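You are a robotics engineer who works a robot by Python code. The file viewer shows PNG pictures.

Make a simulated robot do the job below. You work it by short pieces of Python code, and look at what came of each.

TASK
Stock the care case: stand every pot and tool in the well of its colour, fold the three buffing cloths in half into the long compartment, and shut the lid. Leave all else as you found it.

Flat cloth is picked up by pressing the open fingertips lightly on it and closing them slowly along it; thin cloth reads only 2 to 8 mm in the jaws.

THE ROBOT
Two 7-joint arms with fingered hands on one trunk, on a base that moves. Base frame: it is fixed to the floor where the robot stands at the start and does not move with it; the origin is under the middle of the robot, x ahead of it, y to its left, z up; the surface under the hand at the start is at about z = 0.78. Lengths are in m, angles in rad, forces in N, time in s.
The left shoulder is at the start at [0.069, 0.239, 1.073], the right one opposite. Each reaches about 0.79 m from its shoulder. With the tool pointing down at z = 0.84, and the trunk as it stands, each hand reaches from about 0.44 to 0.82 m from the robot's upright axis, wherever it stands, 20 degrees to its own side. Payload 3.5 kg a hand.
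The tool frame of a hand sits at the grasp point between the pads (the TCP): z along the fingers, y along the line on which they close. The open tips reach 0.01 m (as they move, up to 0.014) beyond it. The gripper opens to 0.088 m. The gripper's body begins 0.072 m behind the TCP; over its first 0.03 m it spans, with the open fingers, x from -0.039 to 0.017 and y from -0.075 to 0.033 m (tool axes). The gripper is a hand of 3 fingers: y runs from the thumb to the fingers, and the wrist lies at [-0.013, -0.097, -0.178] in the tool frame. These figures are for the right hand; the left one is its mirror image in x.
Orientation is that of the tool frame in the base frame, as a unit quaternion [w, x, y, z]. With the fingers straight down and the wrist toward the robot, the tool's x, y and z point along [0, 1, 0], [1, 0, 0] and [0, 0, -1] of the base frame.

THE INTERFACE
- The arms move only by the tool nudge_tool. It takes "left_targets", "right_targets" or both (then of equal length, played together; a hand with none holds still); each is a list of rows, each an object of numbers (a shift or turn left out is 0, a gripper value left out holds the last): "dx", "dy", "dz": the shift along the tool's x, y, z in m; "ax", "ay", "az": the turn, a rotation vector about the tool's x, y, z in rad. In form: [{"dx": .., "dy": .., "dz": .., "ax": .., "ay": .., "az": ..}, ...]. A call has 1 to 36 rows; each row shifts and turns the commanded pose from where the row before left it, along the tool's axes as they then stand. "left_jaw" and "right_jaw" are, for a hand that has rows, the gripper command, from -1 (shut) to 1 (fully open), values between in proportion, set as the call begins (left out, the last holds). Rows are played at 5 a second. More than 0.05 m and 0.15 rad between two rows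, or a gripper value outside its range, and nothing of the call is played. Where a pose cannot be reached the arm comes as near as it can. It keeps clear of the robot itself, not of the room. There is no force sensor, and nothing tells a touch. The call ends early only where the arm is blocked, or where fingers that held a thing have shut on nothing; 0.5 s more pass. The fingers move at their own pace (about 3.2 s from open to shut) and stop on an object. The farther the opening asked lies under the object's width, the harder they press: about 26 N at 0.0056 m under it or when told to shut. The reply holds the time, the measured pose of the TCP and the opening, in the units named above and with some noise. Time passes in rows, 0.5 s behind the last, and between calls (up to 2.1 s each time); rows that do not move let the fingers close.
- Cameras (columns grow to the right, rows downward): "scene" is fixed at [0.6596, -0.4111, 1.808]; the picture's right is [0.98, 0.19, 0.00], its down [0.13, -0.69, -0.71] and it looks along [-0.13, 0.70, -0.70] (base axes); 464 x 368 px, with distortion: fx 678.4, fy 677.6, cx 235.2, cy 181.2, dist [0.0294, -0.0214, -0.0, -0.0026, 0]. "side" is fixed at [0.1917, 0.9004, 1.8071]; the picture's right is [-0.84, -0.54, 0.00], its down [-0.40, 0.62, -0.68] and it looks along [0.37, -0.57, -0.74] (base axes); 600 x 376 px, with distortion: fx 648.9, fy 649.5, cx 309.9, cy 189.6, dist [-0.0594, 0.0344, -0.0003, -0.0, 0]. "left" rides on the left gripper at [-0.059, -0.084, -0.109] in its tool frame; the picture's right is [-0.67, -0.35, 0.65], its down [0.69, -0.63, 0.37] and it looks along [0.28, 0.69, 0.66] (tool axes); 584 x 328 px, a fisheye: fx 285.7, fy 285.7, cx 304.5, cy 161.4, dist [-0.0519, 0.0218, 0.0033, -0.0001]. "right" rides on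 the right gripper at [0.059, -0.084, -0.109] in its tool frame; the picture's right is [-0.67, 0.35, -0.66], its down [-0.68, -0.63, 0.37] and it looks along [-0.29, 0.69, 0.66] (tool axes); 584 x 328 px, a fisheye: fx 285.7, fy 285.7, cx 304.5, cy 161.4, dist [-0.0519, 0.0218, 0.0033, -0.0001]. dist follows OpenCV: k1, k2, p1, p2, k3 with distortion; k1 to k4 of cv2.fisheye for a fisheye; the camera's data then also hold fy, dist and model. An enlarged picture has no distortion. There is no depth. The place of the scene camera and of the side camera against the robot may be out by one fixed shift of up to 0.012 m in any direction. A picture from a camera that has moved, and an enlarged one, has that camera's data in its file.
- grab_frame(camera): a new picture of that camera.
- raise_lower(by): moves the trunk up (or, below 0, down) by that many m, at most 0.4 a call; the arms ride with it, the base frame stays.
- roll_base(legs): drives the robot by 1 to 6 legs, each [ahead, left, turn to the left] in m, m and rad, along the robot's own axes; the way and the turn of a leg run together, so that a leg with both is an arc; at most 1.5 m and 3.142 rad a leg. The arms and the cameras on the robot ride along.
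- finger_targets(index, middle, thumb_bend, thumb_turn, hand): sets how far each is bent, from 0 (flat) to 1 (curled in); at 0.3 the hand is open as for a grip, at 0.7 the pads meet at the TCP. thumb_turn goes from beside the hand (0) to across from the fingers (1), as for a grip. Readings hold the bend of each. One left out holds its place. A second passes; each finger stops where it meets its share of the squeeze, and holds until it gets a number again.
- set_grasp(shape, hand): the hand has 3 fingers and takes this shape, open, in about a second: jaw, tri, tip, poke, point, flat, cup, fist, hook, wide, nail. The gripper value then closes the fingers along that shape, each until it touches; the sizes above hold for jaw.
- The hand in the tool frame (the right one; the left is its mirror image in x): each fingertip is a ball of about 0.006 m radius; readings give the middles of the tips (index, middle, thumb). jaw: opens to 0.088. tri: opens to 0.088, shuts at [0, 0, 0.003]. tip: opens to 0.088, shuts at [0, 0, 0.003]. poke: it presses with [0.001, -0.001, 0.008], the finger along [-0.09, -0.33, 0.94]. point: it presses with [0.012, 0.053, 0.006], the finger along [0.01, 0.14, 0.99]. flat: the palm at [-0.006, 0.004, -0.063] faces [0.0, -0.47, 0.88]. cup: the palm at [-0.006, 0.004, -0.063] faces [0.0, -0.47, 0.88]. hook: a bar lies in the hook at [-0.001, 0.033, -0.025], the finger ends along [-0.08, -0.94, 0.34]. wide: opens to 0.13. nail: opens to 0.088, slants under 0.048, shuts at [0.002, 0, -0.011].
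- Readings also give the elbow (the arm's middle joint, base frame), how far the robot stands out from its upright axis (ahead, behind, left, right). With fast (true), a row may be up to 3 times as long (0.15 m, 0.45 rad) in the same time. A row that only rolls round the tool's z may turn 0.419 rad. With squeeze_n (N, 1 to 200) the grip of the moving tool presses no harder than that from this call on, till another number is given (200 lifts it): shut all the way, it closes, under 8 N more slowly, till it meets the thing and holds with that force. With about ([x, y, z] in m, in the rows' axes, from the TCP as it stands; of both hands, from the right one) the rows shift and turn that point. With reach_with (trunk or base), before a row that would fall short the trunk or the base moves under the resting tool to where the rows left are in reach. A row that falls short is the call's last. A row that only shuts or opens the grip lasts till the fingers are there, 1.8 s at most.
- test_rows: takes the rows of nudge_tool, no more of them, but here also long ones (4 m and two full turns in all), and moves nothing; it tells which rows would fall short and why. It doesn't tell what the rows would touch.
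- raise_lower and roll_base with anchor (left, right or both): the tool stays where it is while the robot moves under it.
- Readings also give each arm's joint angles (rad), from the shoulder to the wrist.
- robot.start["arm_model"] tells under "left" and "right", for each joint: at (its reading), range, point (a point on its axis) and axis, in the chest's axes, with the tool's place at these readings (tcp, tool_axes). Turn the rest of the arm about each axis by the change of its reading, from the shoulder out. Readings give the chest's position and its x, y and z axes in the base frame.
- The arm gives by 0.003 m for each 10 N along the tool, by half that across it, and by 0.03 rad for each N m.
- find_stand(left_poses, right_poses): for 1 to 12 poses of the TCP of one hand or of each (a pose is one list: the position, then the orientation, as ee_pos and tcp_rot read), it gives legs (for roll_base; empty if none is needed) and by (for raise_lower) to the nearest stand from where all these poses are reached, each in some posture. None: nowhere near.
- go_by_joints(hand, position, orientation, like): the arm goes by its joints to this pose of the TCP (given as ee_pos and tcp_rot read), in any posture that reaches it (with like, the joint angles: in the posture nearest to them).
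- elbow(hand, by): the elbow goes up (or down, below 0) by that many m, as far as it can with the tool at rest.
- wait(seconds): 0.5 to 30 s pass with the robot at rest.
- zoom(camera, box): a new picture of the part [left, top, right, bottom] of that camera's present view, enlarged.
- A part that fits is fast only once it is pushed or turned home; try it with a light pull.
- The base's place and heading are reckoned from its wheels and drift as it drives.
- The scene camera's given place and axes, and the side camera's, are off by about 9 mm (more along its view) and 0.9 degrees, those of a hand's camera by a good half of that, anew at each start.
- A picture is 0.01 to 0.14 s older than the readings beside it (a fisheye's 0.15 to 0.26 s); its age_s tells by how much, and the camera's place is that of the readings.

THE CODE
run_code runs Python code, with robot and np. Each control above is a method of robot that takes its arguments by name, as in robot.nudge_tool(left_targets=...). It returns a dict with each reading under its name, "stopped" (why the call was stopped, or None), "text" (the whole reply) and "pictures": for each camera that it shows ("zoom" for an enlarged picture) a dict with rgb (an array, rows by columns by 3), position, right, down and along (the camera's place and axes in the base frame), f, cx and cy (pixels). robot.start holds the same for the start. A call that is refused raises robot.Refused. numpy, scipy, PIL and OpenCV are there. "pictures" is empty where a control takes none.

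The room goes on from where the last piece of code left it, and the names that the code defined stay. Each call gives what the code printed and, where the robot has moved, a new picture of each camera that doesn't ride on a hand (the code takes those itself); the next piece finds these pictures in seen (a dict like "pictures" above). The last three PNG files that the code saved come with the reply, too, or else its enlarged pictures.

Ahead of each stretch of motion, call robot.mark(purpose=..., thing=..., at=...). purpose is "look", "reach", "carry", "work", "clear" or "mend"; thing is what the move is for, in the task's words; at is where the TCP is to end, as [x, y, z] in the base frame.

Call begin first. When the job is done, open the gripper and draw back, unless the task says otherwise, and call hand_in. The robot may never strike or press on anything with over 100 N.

Request:
begin()

```text
The code runs in /workdir/runs/start0.
time_s: 0.0
left_ee_pos: [0.3248, 0.3985, 1.1135]
left_tcp_rot: [0.001, 0.707, 0.707, 0.001]
left_width: 0.0877
left_shape: jaw
left_bend: [0.3, 0.3, 0.3, 0.97]
left_fingertips: [[-0.0044, 0.0485, 0.0018], [0.0094, 0.049, 0.0029], [0.0005, -0.0503, 0.0004]]
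left_joint angles: [-0.569, 1.552, 1.635, 2.196, 2.498, -2.033, 1.244]
left_elbow: [0.04, 0.538, 1.115]
right_ee_pos: [0.4639, 0.0583, 1.1159]
right_tcp_rot: [0.0, 0.707, 0.708, -0.001]
right_width: 0.0876
right_shape: jaw
right_bend: [0.3, 0.3, 0.3, 0.97]
right_fingertips: [[0.0056, 0.0486, 0.0019], [-0.0083, 0.0502, 0.0025], [0.0002, -0.0497, 0.0017]]
right_joint angles: [2.51, 0.677, -1.51, 1.707, -2.023, 1.752, -2.117]
right_elbow: [0.321, -0.241, 1.302]
trunk travel left (down, up): [-0.157, 0.297]
robot x, y, heading: [0.0011, 0.0001, -0.0]
stands out: [0.53, 0.23, 0.61, 0.3]
chest position: [0.0426, 0.0019, 1.0752]
chest axes: [[0.9724, -0.0004, -0.2334], [0.0, 1.0, -0.0017], [0.2334, 0.0017, 0.9724]]
at 0 s; pictures: scene, side
```

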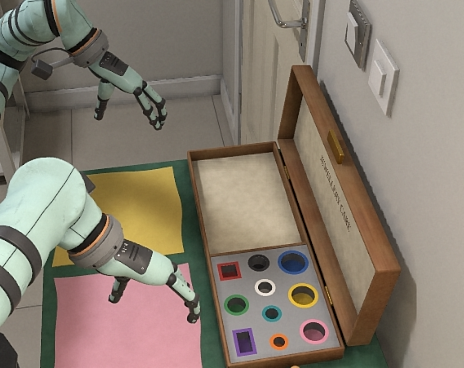

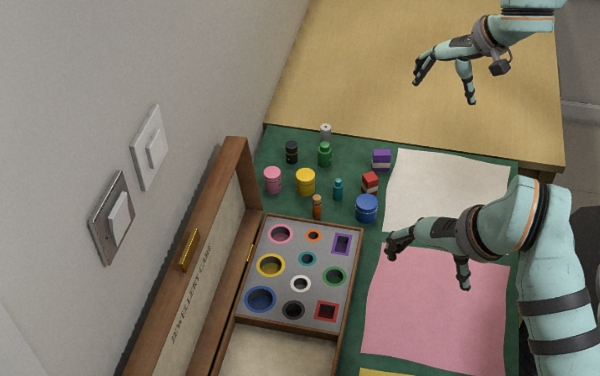

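```python
import json
from PIL import Image
print(robot.start.keys())
for k,v in robot.start.items():
    if k not in ('pictures','text'): print(k, v)
for k,v in robot.start['pictures'].items():
    print(k,{a:(b if a!='rgb' else b.shape) for a,b in v.items()})
def save(p,name,scale=1):
    im=Image.fromarray(np.asarray(p['rgb'] if isinstance(p,dict) else p).astype(np.uint8))
    if scale!=1: im=im.resize((int(im.width*scale),int(im.height*scale)),Image.LANCZOS)
    im.save(name)
L0=robot.grab_frame(camera='left'); R0=robot.grab_frame(camera='right')
print(L0['text'])
for r in (L0,R0):
  for k,v in r['pictures'].items():
    print(k,{a:(b if a!='rgb' else b.shape) for a,b in v.items()})
save(L0['pictures']['left'],'l.png',2); save(R0['pictures']['right'],'r.png',2)
```

```text
dict_keys(['stopped', 'text', 'time_s', 'left_ee_pos', 'left_tcp_rot', 'left_width', 'left_shape', 'left_bend', 'left_fingertips', 'left_joint angles', 'left_elbow', 'right_ee_pos', 'right_tcp_rot', 'right_width', 'right_shape', 'right_bend', 'right_fingertips', 'right_joint angles', 'right_elbow', 'trunk travel left (down, up)', 'robot x, y, heading', 'stands out', 'chest position', 'chest axes', 'pictures', 'arm_model'])
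stopped None
time_s 0.0
left_ee_pos [0.3248, 0.3985, 1.1135]
left_tcp_rot [0.001, 0.707, 0.707, 0.001]
left_width 0.0877
left_shape jaw
left_bend [0.3, 0.3, 0.3, 0.97]
left_fingertips [[-0.0044, 0.0485, 0.0018], [0.0094, 0.049, 0.0029], [0.0005, -0.0503, 0.0004]]
left_joint angles [-0.569, 1.552, 1.635, 2.196, 2.498, -2.033, 1.244]
left_elbow [0.04, 0.538, 1.115]
right_ee_pos [0.4639, 0.0583, 1.1159]
right_tcp_rot [0.0, 0.707, 0.708, -0.001]
right_width 0.0876
right_shape jaw
right_bend [0.3, 0.3, 0.3, 0.97]
right_fingertips [[0.0056, 0.0486, 0.0019], [-0.0083, 0.0502, 0.0025], [0.0002, -0.0497, 0.0017]]
right_joint angles [2.51, 0.677, -1.51, 1.707, -2.023, 1.752, -2.117]
right_elbow [0.321, -0.241, 1.302]
trunk travel left (down, up) [-0.157, 0.297]
robot x, y, heading [0.0011, 0.0001, -0.0]
stands out [0.53, 0.23, 0.61, 0.3]
chest position [0.0426, 0.0019, 1.0752]
chest axes [[0.9724, -0.0004, -0.2334], [0.0, 1.0, -0.0017], [0.2334, 0.0017, 0.9724]]
arm_model {'left': {'at': [-0.56915, 1.55177, 1.63502, 2.1958, 2.49809, -2.03383, 1.24407], 'range': [[-1.15192, 2.96706], [-0.40143, 2.56563], [-2.56563, 2.56563], [0.03491, 2.51327], [-2.86234, 2.86234], [-2.86234, 2.86234], [-3.00197, 3.00197]], 'point': [[0.0368, 0.1712, 0.001], [0.026, 0.2376, 0.0041], [0.0107, 0.3266, 0.0067], [-0.0119, 0.5358, 0.0386], [0.0346, 0.5108, 0.1187], [0.1255, 0.4069, 0.2556], [0.168, 0.407, 0.2207]], 'axis': [[0.0012, -0.9548, -0.2971], [0.8437, 0.1605, -0.5123], [0.1695, -0.9851, -0.0294], [0.8746, 0.1641, -0.4563], [-0.4676, 0.5345, -0.704], [-0.9064, -0.2771, -0.3188], [-0.774, -0.0017, 0.6332]], 'slides': [False, False, False, False, False, False, False], 'tcp': [0.2617, 0.3946, 0.1057], 'tool_axes': [[0.0, 1.0, 0.0027], [0.9715, -0.0007, 0.237], [0.237, 0.0026, -0.9715]]}, 'right': {'at':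 [2.50926, 0.67754, -1.50901, 1.70676, -2.02266, 1.75179, -2.11761], 'range': [[-1.15192, 2.96706], [-0.40143, 2.56563], [-2.56563, 2.56563], [0.03491, 2.51327], [-2.86234, 2.86234], [-2.86234, 2.86234], [-3.00197, 3.00197]], 'point': [[0.0369, -0.1748, 0.0004], [0.0486, -0.2317, 0.0347], [0.0981, -0.2436, 0.1094], [0.2182, -0.2429, 0.2849], [0.2429, -0.1519, 0.3027], [0.2607, 0.0412, 0.2898], [0.3032, 0.0414, 0.2549]], 'axis': [[-0.0004, -0.9558, 0.2939], [0.8082, -0.1734, -0.5627], [0.5472, -0.1317, 0.8266], [-0.8201, 0.1128, 0.5609], [0.0914, 0.9936, -0.0662], [-0.0842, 0.452, -0.8881], [0.7724, 0.0026, -0.6351]], 'slides': [False, False, False, False, False, False, False], 'tcp': [0.3966, 0.0545, 0.1397], 'tool_axes': [[-0.0016, 1.0, 0.0021], [0.9721, 0.001, 0.2347], [0.2347, 0.0025, -0.9721]]}}
scene {'position': array([ 0.6596, -0.4111,  1.808 ]), 'right': array([0.9821, 0.1886, 0.    ]), 'down': array([ 0.1324, -0.6894, -0.7121]), 'along': array([-0.1343,  0.6994, -0.702 ]), 'f': 678.4, 'cx': 235.2, 'cy': 181.2, 'fy': 677.6, 'dist': array([ 0.0294, -0.0214, -0.    , -0.0026,  0.    ]), 'model': 'radial', 'age_s': 0.064, 'rgb': (368, 464, 3)}
right {'position': array([0.3804, 0.1175, 1.2249]), 'right': array([ 0.3503, -0.6698,  0.6548]), 'down': array([-0.6299, -0.6859, -0.3645]), 'along': array([ 0.6932, -0.2848, -0.662 ]), 'f': 285.7, 'cx': 304.5, 'cy': 161.4, 'fy': 285.7, 'dist': array([-0.0519,  0.0218,  0.0033, -0.0001]), 'model': 'fisheye', 'age_s': 0.181, 'rgb': (328, 584, 3)}
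left {'position': array([0.2411, 0.3395, 1.2229]), 'right': array([-0.3495, -0.6692, -0.6558]), 'down': array([-0.6285,  0.6865, -0.3657]), 'along': array([ 0.695 ,  0.2844, -0.6605]), 'f': 285.7, 'cx': 304.5, 'cy': 161.4, 'fy': 285.7, 'dist': array([-0.0519,  0.0218,  0.0033, -0.0001]), 'model': 'fisheye', 'age_s': 0.212, 'rgb': (328, 584, 3)}
side {'position': array([0.1917, 0.9004, 1.8071]), 'right': array([-0.8416, -0.5402,  0.    ]), 'down': array([-0.3979,  0.6199, -0.6763]), 'along': array([ 0.3653, -0.5692, -0.7366]), 'f': 648.9, 'cx': 309.9, 'cy': 189.6, 'fy': 649.5, 'dist': array([-0.0594,  0.0344, -0.0003, -0.    ,  0.    ]), 'model': 'radial', 'age_s': 0.055, 'rgb': (376, 600, 3)}
taken
left {'position': array([0.2411, 0.3395, 1.2229]), 'right': array([-0.3495, -0.6692, -0.6558]), 'down': array([-0.6285,  0.6865, -0.3657]), 'along': array([ 0.695 ,  0.2844, -0.6605]), 'f': 285.7, 'cx': 304.5, 'cy': 161.4, 'fy': 285.7, 'dist': array([-0.0519,  0.0218,  0.0033, -0.0001]), 'model': 'fisheye', 'age_s': 0.212, 'rgb': (328, 584, 3)}
right {'position': array([0.3804, 0.1175, 1.2249]), 'right': array([ 0.3503, -0.6698,  0.6548]), 'down': array([-0.6299, -0.6859, -0.3645]), 'along': array([ 0.6932, -0.2848, -0.662 ]), 'f': 285.7, 'cx': 304.5, 'cy': 161.4, 'fy': 285.7, 'dist': array([-0.0519,  0.0218,  0.0033, -0.0001]), 'model': 'fisheye', 'age_s': 0.181, 'rgb': (328, 584, 3)}
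at 0 s; pictures: l.png, r.png
```

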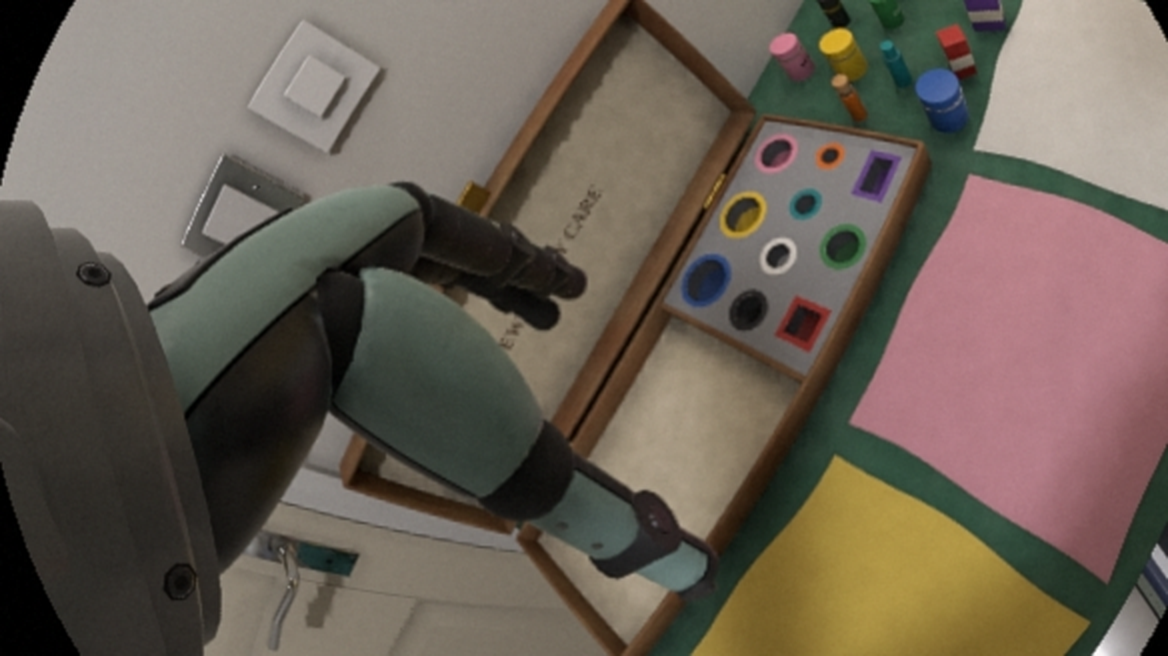

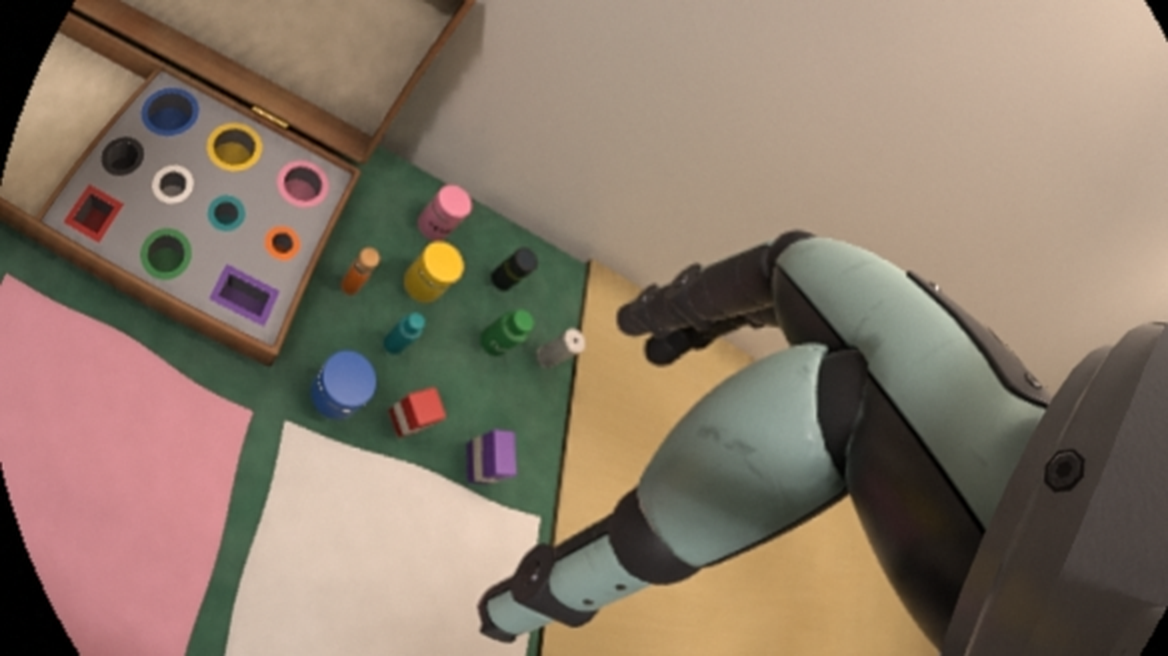

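```python
Z={}
def zoom(cam,box,name=None,scale=1):
    r=robot.zoom(camera=cam,box=box)
    p=r['pictures']['zoom']
    if name: 
        Z[name]=p; save(p,name+'.png',scale)
    return p
for n,c,b in [('s_items','side',[250,110,410,240]),('s_wells','side',[225,200,385,340]),('c_wells','scene',[195,225,365,368])]:
    p=zoom(c,b,n)
    print(n,{a:(b if a!='rgb' else b.shape) for a,b in p.items()})
```

```text
s_items {'position': array([0.1917, 0.9004, 1.8071]), 'right': array([-0.8416, -0.5402,  0.    ]), 'down': array([-0.3979,  0.6199, -0.6763]), 'along': array([ 0.3653, -0.5692, -0.7366]), 'f': 1877.2, 'cx': 241.6, 'cy': 230.5, 'age_s': 0.055, 'rgb': (377, 600, 3)}
s_wells {'position': array([0.1917, 0.9004, 1.8071]), 'right': array([-0.8416, -0.5402,  0.    ]), 'down': array([-0.3979,  0.6199, -0.6763]), 'along': array([ 0.3653, -0.5692, -0.7366]), 'f': 1739.1, 'cx': 313.1, 'cy': -28.0, 'age_s': 0.055, 'rgb': (377, 600, 3)}
c_wells {'position': array([ 0.6596, -0.4111,  1.808 ]), 'right': array([0.9821, 0.1886, 0.    ]), 'down': array([ 0.1324, -0.6894, -0.7121]), 'along': array([-0.1343,  0.6994, -0.702 ]), 'f': 1775.1, 'cx': 114.6, 'cy': -114.8, 'age_s': 0.064, 'rgb': (374, 464, 3)}
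at 0 s; pictures: s_items.png, s_wells.png, c_wells.png
```

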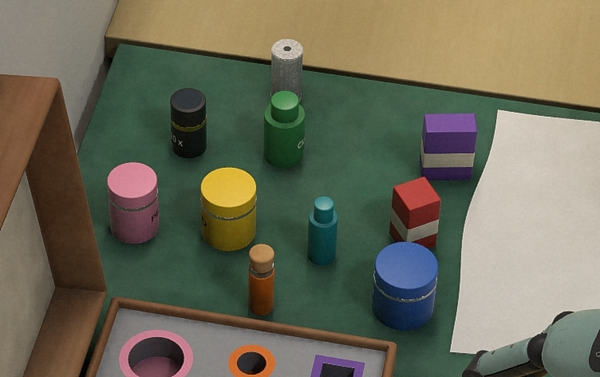

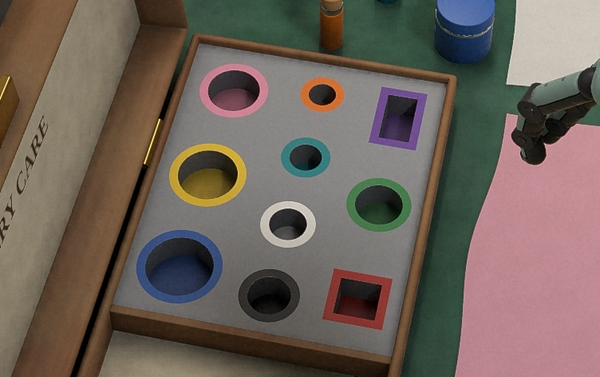

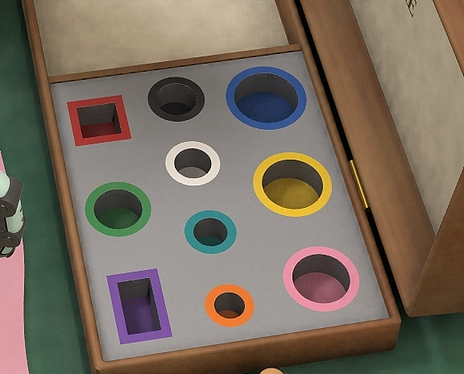

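```python
for n,c,b in [('r_items','right',[140,80,310,250]),('r_wells','right',[15,25,190,190]),('l_wells','left',[325,50,475,200])]:
    p=zoom(c,b,n,2)
    print(n,{a:(b if a!='rgb' else b.shape) for a,b in p.items()})
```

```text
r_items {'position': array([0.3804, 0.1175, 1.2249]), 'right': array([ 0.3503, -0.6698,  0.6548]), 'down': array([-0.6299, -0.6859, -0.3645]), 'along': array([ 0.6932, -0.2848, -0.662 ]), 'f': 819.3, 'cx': 567.2, 'cy': 278.2, 'age_s': 0.181, 'rgb': (584, 584, 3)}
r_wells {'position': array([0.3804, 0.1175, 1.2249]), 'right': array([ 0.3503, -0.6698,  0.6548]), 'down': array([-0.6299, -0.6859, -0.3645]), 'along': array([ 0.6932, -0.2848, -0.662 ]), 'f': 252.3, 'cx': 541.0, 'cy': 541.0, 'age_s': 0.181, 'rgb': (584, 584, 3)}
l_wells {'position': array([0.2411, 0.3395, 1.2229]), 'right': array([-0.3495, -0.6692, -0.6558]), 'down': array([-0.6285,  0.6865, -0.3657]), 'along': array([ 0.695 ,  0.2844, -0.6605]), 'f': 866.3, 'cx': -62.8, 'cy': 434.4, 'age_s': 0.212, 'rgb': (584, 584, 3)}
at 0 s; pictures: r_items.png, r_wells.png, l_wells.png
```

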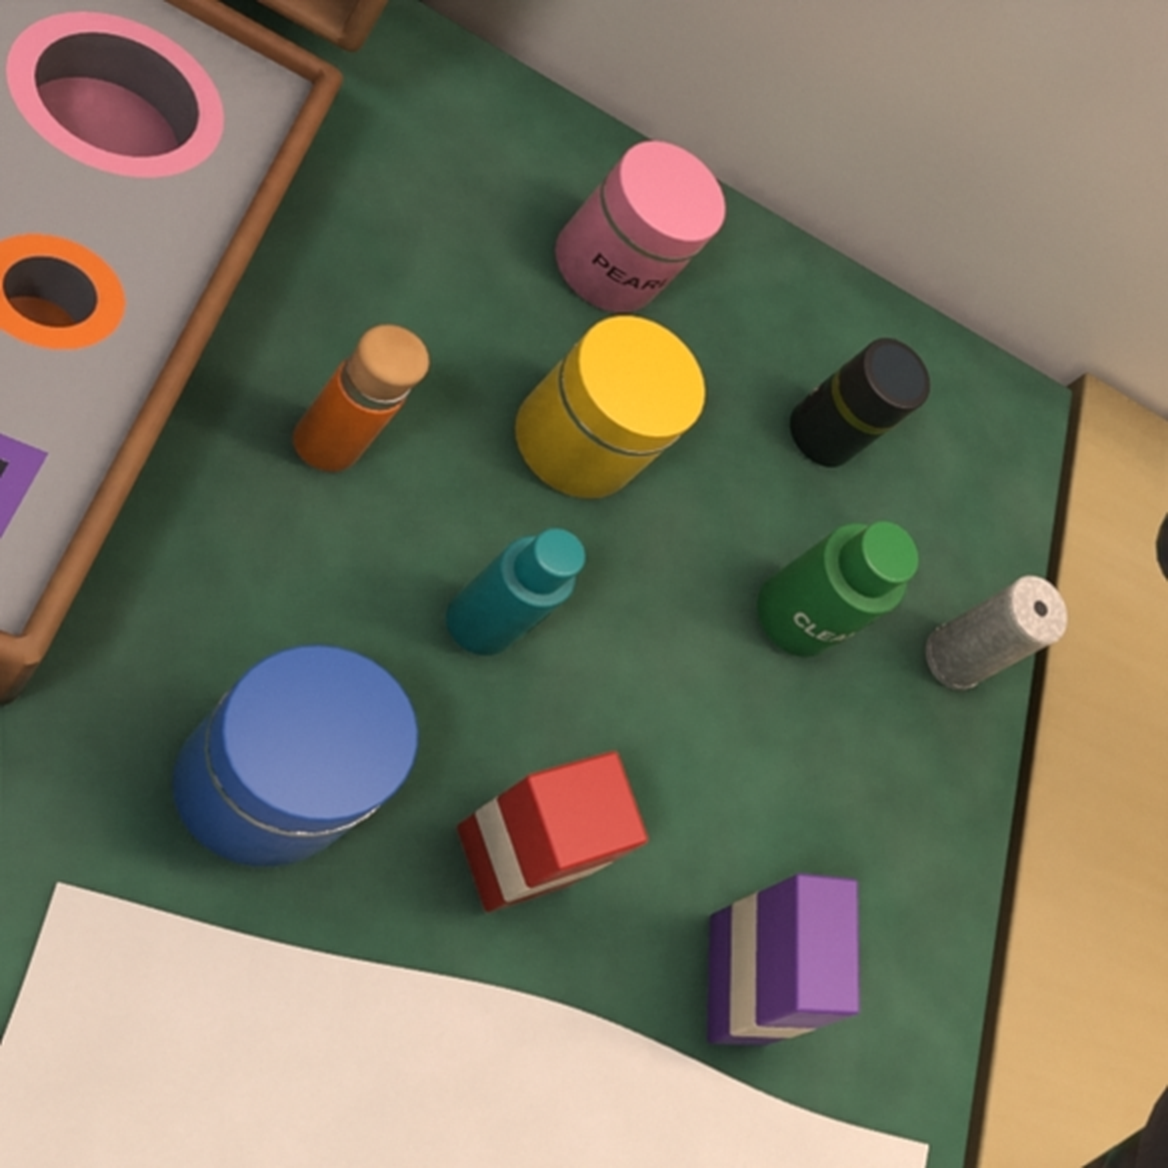

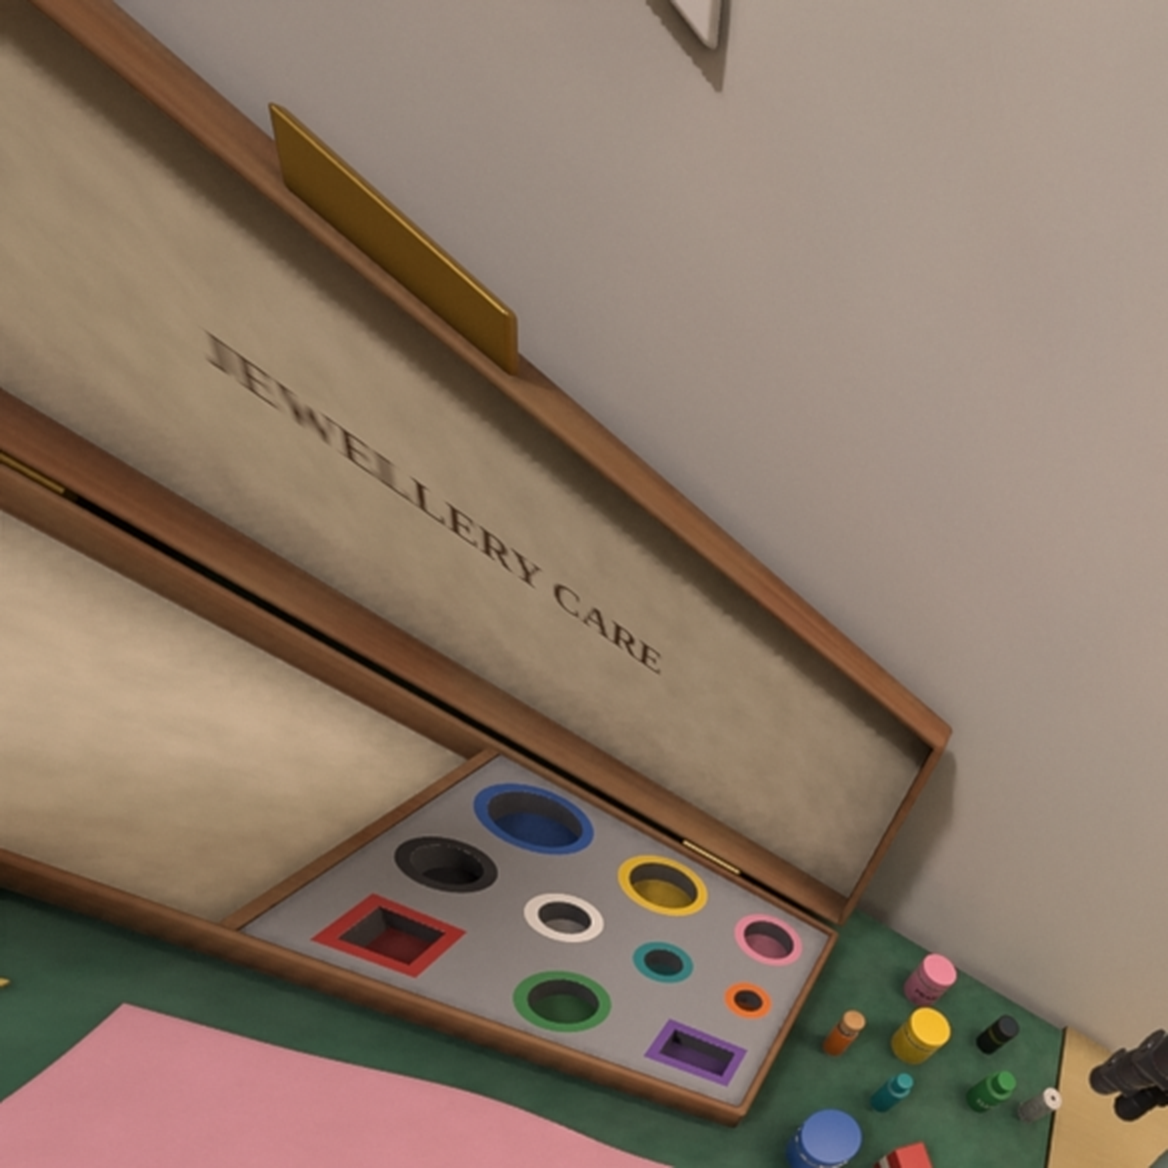

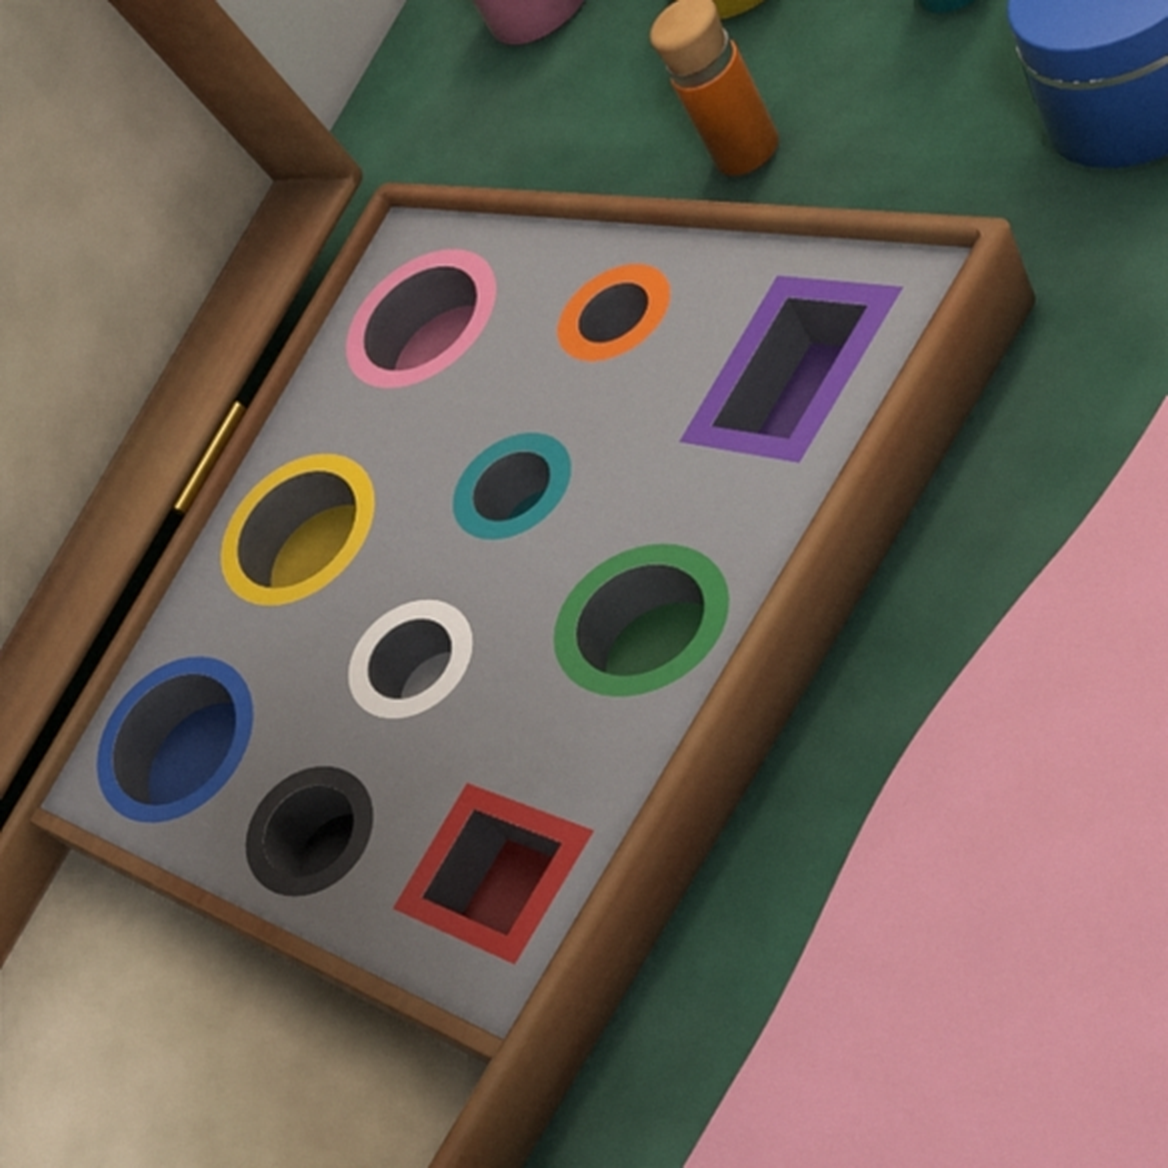

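```python
import cv2
from scipy.spatial.transform import Rotation as Rot
from scipy.optimize import least_squares
np.set_printoptions(precision=4,suppress=True,linewidth=160)
def camR(p): 
    M=np.array([p['right'],p['down'],p['along']],float).T
    U,_,Vt=np.linalg.svd(M); return U@Vt
def ray(p,uv):
    uv=np.atleast_2d(np.array(uv,float))
    K=np.array([[p['f'],0,p['cx']],[0,p.get('fy',p['f']),p['cy']],[0,0,1]])
    if p.get('model')=='fisheye': n=cv2.fisheye.undistortPoints(uv[:,None,:],K,np.array(p['dist'],float))[:,0]
    elif p.get('model')=='radial': n=cv2.undistortPoints(uv[:,None,:],K,np.array(p['dist'],float))[:,0]
    else: n=(uv-[p['cx'],p['cy']])/p['f']
    d=np.c_[n,np.ones(len(n))]@camR(p).T
    return d/np.linalg.norm(d,axis=1,keepdims=True)
def proj(p,P):
    P=np.atleast_2d(np.array(P,float)); c=(P-p['position'])@camR(p)
    K=np.array([[p['f'],0,p['cx']],[0,p.get('fy',p['f']),p['cy']],[0,0,1]])
    if p.get('model')=='fisheye':
        r=np.hypot(c[:,0],c[:,1]); th=np.arctan2(r,c[:,2]); k=p['dist']
        thd=th*(1+k[0]*th**2+k[1]*th**4+k[2]*th**6+k[3]*th**8)
        return np.c_[K[0,0]*thd*c[:,0]/r+K[0,2],K[1,1]*thd*c[:,1]/r+K[1,2]]
    if p.get('model')=='radial': return cv2.projectPoints(c,np.zeros(3),np.zeros(3),K,np.array(p['dist'],float))[0][:,0]
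    return c[:,:2]/c[:,2:]*p['f']+[p['cx'],p['cy']]
def onz(p,uv,z):
    d=ray(p,uv); t=(z-p['position'][2])/d[:,2]; return p['position']+d*t[:,None]
def tri(obs):
    A=np.zeros((3,3));b=np.zeros(3)
    for p,uv in obs:
        d=ray(p,uv)[0]; M=np.eye(3)-np.outer(d,d); A+=M;b+=M@p['position']
    X=np.linalg.solve(A,b)
    return X,[np.linalg.norm(np.cross(X-p['position'],ray(p,uv)[0])) for p,uv in obs]
names='pink orange purple yellow teal green white blue black red'.split()
W0={'s_wells':[(234,90),(322,94),(398,118),(208,175),(306,157),(379,204),(288,224),(179,266),(269,295),(359,298)],
'c_wells':[(321,279),(230,305),(139,306),(292,184),(210,231),(118,208),(192,163),(266,98),(176,99),(99,120)],
'l_wells':np.array([(421,318),(614,312),(791,366),(298,529),(512,486),(642,620),(411,659),(175,739),(310,831),(494,871)])/2,
'r_wells':np.array([(768,940),(748,1000),(696,1052),(663,885),(663,962),(562,1000),(563,917),(533,819),(445,864),(392,933)])/2}
for i,n in enumerate(names):
    X,e=tri([(Z[k],W0[k][i]) for k in W0]); X2,e2=tri([(Z[k],W0[k][i]) for k in ('l_wells','r_wells')]);X3,e3=tri([(Z[k],W0[k][i]) for k in ('s_wells','c_wells')])
    print(n,X,np.array(e),X2,X3)
for n,c,b in [('s_hands','side',[370,0,560,120]),('s_hands2','side',[370,200,520,300]),('c_hands','scene',[80,60,190,140]),('c_hands2','scene',[100,240,210,330])]:
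    zoom(c,b,n,2)
```

```text
pink [0.6714 0.2576 0.8039] [0.0029 0.0043 0.0054 0.0062] [0.663  0.2589 0.8133] [0.6727 0.2547 0.8024]
orange [0.6152 0.2257 0.8043] [0.0024 0.0037 0.0049 0.0056] [0.6087 0.2275 0.8129] [0.6163 0.2232 0.803 ]
purple [0.5569 0.2143 0.8042] [0.0023 0.0039 0.0048 0.0061] [0.5502 0.2163 0.815 ] [0.5581 0.2116 0.8023]
yellow [0.6436 0.3301 0.8039] [0.0026 0.0045 0.0056 0.006 ] [0.6362 0.3299 0.813 ] [0.645  0.3276 0.8015]
teal [0.5939 0.28   0.8046] [0.0024 0.0039 0.0054 0.0057] [0.5884 0.2808 0.8124] [0.595  0.2776 0.8028]
green [0.5291 0.2865 0.8046] [0.0023 0.0037 0.0048 0.0057] [0.5243 0.2871 0.8128] [0.5304 0.2841 0.8027]
white [0.5731 0.3343 0.8042] [0.0027 0.0045 0.0056 0.006 ] [0.5676 0.3342 0.8126] [0.5744 0.3318 0.8018]
blue [0.616  0.4024 0.8035] [0.0035 0.0049 0.0061 0.0071] [0.6081 0.4006 0.8135] [0.6179 0.3999 0.8008]
black [0.5525 0.3885 0.8039] [0.0029 0.0046 0.0059 0.0064] [0.5472 0.3875 0.8123] [0.5541 0.3861 0.8012]
red [0.5016 0.3584 0.8046] [0.0018 0.0041 0.0051 0.0052] [0.4981 0.3584 0.8116] [0.5027 0.356  0.8019]
at 0 s; pictures: s_hands2.png, c_hands.png, c_hands2.png
```

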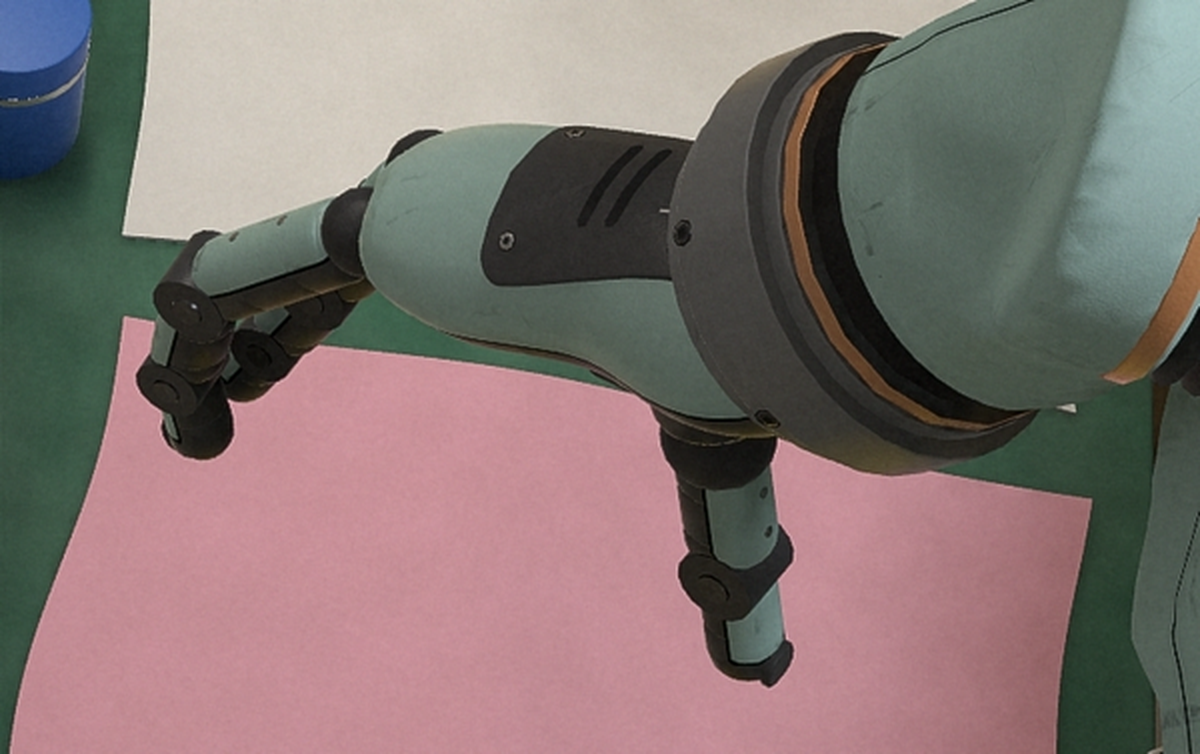

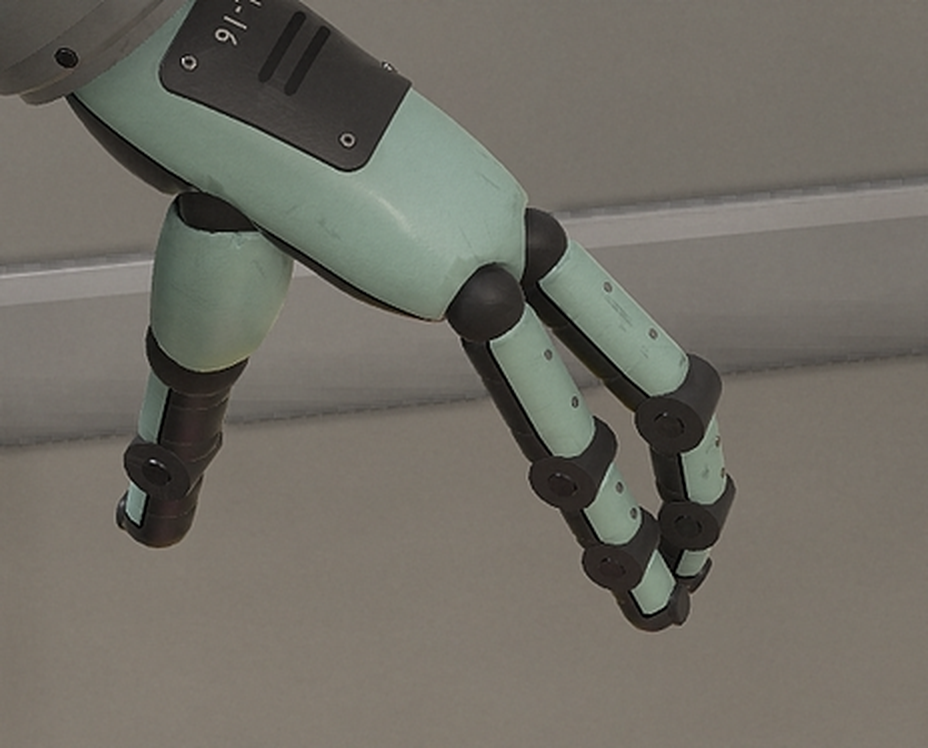

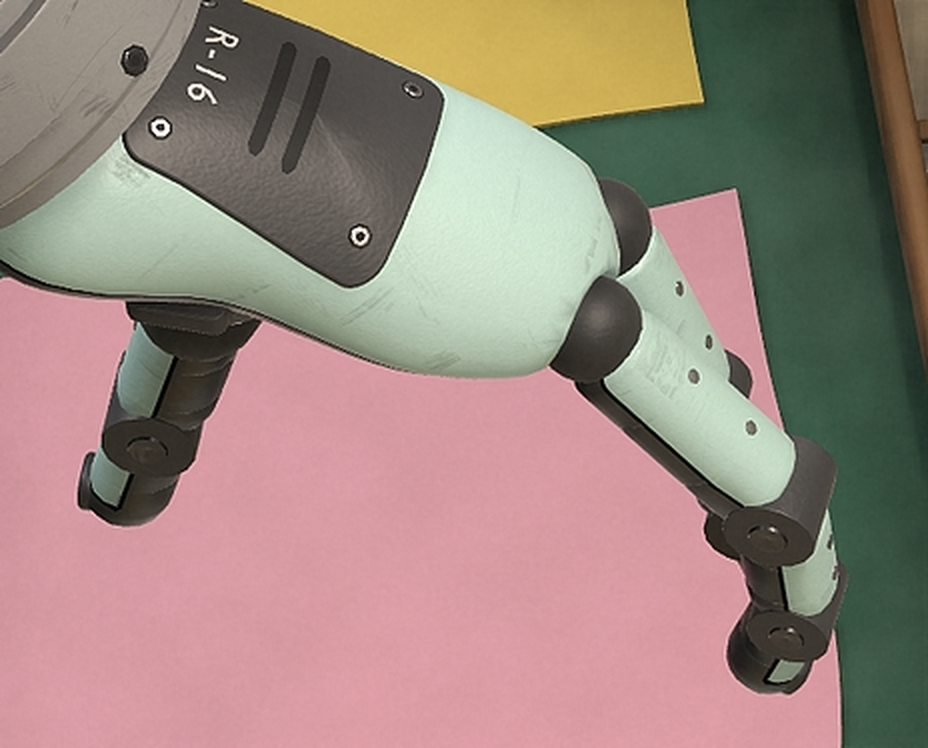

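```python
S0=robot.start
for n,c,b in [('s_cloth','side',[340,130,540,376]),('c_cloth','scene',[30,150,230,368]),('c_case','scene',[170,50,420,270])]:
    p=zoom(c,b,n,2)
    print(n,{a:(b if a!='rgb' else b.shape) for a,b in p.items() if a in('f','cx','cy','rgb')})
```

```text
s_cloth {'f': 983.9, 'cx': 121.0, 'cy': 90.9, 'rgb': (377, 600, 3)}
c_cloth {'f': 1164.2, 'cx': 402.6, 'cy': 53.5, 'rgb': (374, 464, 3)}
c_case {'f': 1151.7, 'cx': 130.3, 'cy': 222.7, 'rgb': (374, 464, 3)}
at 0 s; pictures: s_cloth.png, c_cloth.png, c_case.png
```

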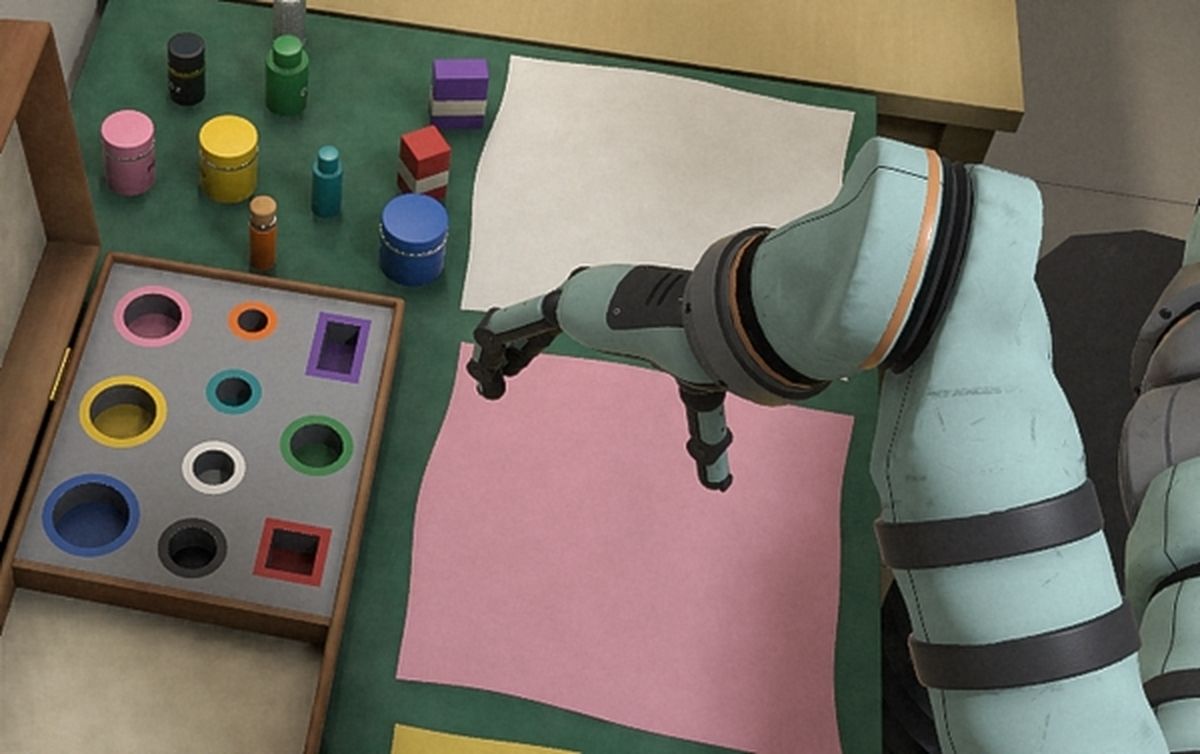

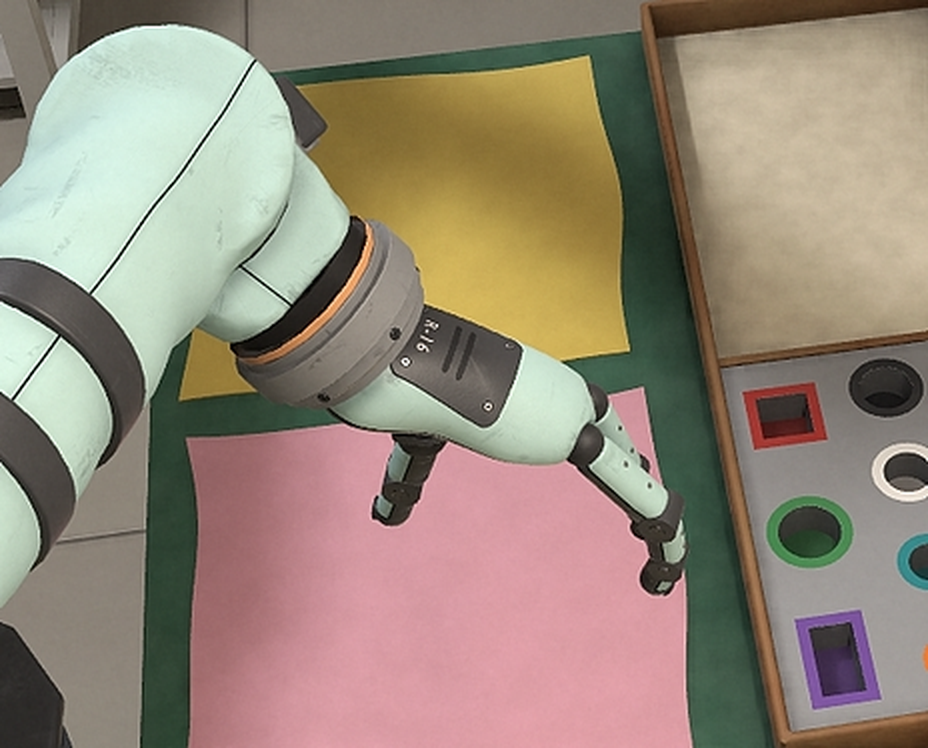

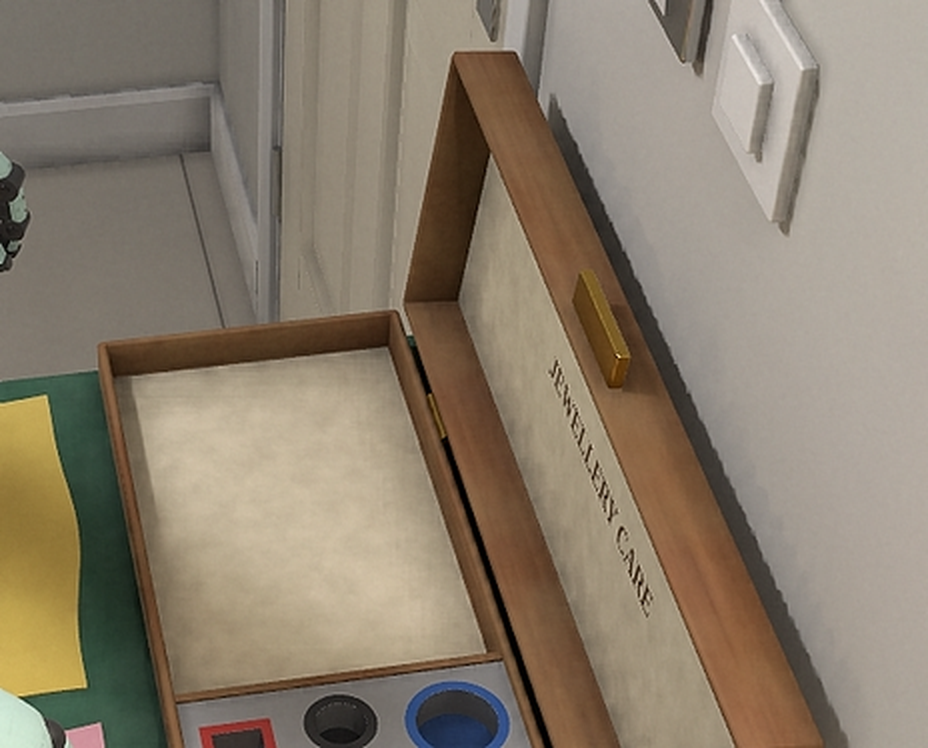

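View /workdir/runs/start0/s_hands.png

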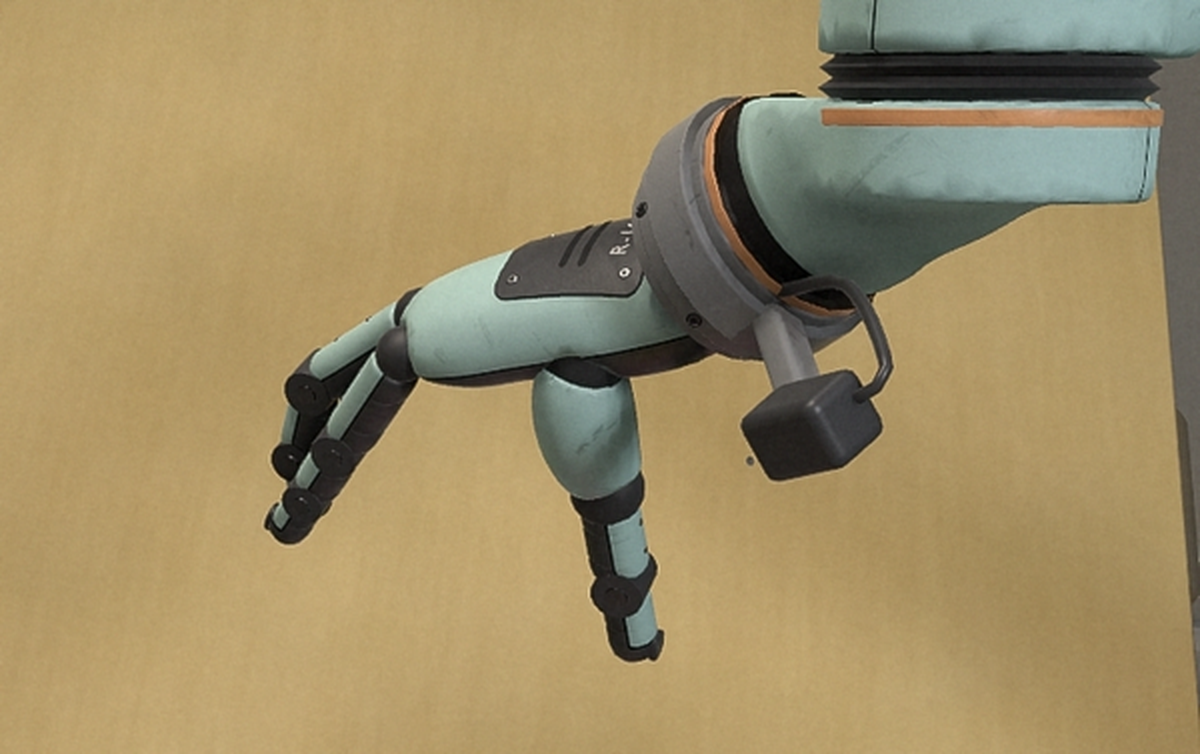

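```python
from PIL import ImageDraw
def Rq(q): return Rot.from_quat([q[1],q[2],q[3],q[0]]).as_matrix()
def qR(R): 
    q=Rot.from_matrix(R).as_quat(); return np.array([q[3],q[0],q[1],q[2]])
def tips(S,h): return np.array(S[h+'_ee_pos'])+np.array(S[h+'_fingertips'])@Rq(S[h+'_tcp_rot']).T
def zoomat(cam,P,half,name=None,ref=None):
    ref=ref or (S0['pictures'][cam] if cam in('scene','side') else robot.grab_frame(camera=cam)['pictures'][cam])
    u,v=proj(ref,P)[0]; H,W=ref['rgb'].shape[:2]
    hx=half; hy=half if cam in('left','right') else half*H/W
    b=[int(max(0,u-hx)),int(max(0,v-hy)),int(min(W,u+hx)),int(min(H,v+hy))]
    p=zoom(cam,b)
    if name: Z[name]=p
    return p
def crop(p,P,half,out,marks=None,rad=None,grid=True):
    u,v=proj(p,P)[0]; x0=int(u-half);y0=int(v-half); s=out/(2*half)
    im=Image.fromarray(p['rgb']).crop((x0,y0,x0+2*half,y0+2*half)).resize((out,out),Image.BICUBIC)
    im=im.point(lambda a:int(255*(a/255)**0.7))
    d=ImageDraw.Draw(im)
    if marks is not None:
        for M in np.atleast_2d(marks):
            a,b=(proj(p,M)[0]-[x0,y0]+.5)*s
            d.line([a-3,b,a+3,b],fill='red');d.line([a,b-3,a,b+3],fill='red')
            if rad:
                c=M-p['position']; e1=np.cross(c,[0,0,1]);e1/=np.linalg.norm(e1);e2=np.cross(c,e1);e2/=np.linalg.norm(e2)
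                t=np.linspace(0,2*np.pi,40); q=(proj(p,M+rad*(np.outer(np.cos(t),e1)+np.outer(np.sin(t),e2)))-[x0,y0]+.5)*s
                d.line([tuple(x) for x in q],fill='yellow')
    return im,(x0,y0,s)
def sheet(ims,n,name):
    w,h=ims[0].size; r=(len(ims)+n-1)//n; S=Image.new('RGB',(w*n,h*r))
    for i,im in enumerate(ims): S.paste(im,(w*(i%n),h*(i//n)))
    S.save(name)
ims=[];FT=[]
for cam,h in [('side','left'),('side','right'),('scene','left'),('scene','right'),('left','left'),('right','right')]:
    T=tips(S0,h)
    for j,P in enumerate([(T[0]+T[1])/2,T[2]]):
        p=zoomat(cam,P,40 if cam in('side','scene') else 48,f'ft_{cam}_{h}_{j}')
        half=int(p['f']*0.028/((P-p['position'])@p['along']))
        im,g=crop(p,P,half,300,T,0.0065); ims.append(im); FT.append((cam,h,j,g))
sheet(ims,4,'ft.png'); print(FT)
```

```text
[('side', 'left', 0, (146, 33, 0.9615384615384616)), ('side', 'left', 1, (144, 31, 0.9259259259259259)), ('side', 'right', 0, (184, 70, 1.2396694214876034)), ('side', 'right', 1, (176, 70, 1.2)), ('scene', 'left', 0, (137, 88, 1.5)), ('scene', 'left', 1, (134, 89, 1.5)), ('scene', 'right', 0, (100, 58, 1.1363636363636365)), ('scene', 'right', 1, (106, 60, 1.1538461538461537)), ('left', 'left', 0, (43, 36, 0.5859375)), ('left', 'left', 1, (-84, -38, 0.4225352112676056)), ('right', 'right', 0, (33, 41, 0.5859375)), ('right', 'right', 1, (-29, -41, 0.42735042735042733))]
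at 0 s; pictures: ft.png
```

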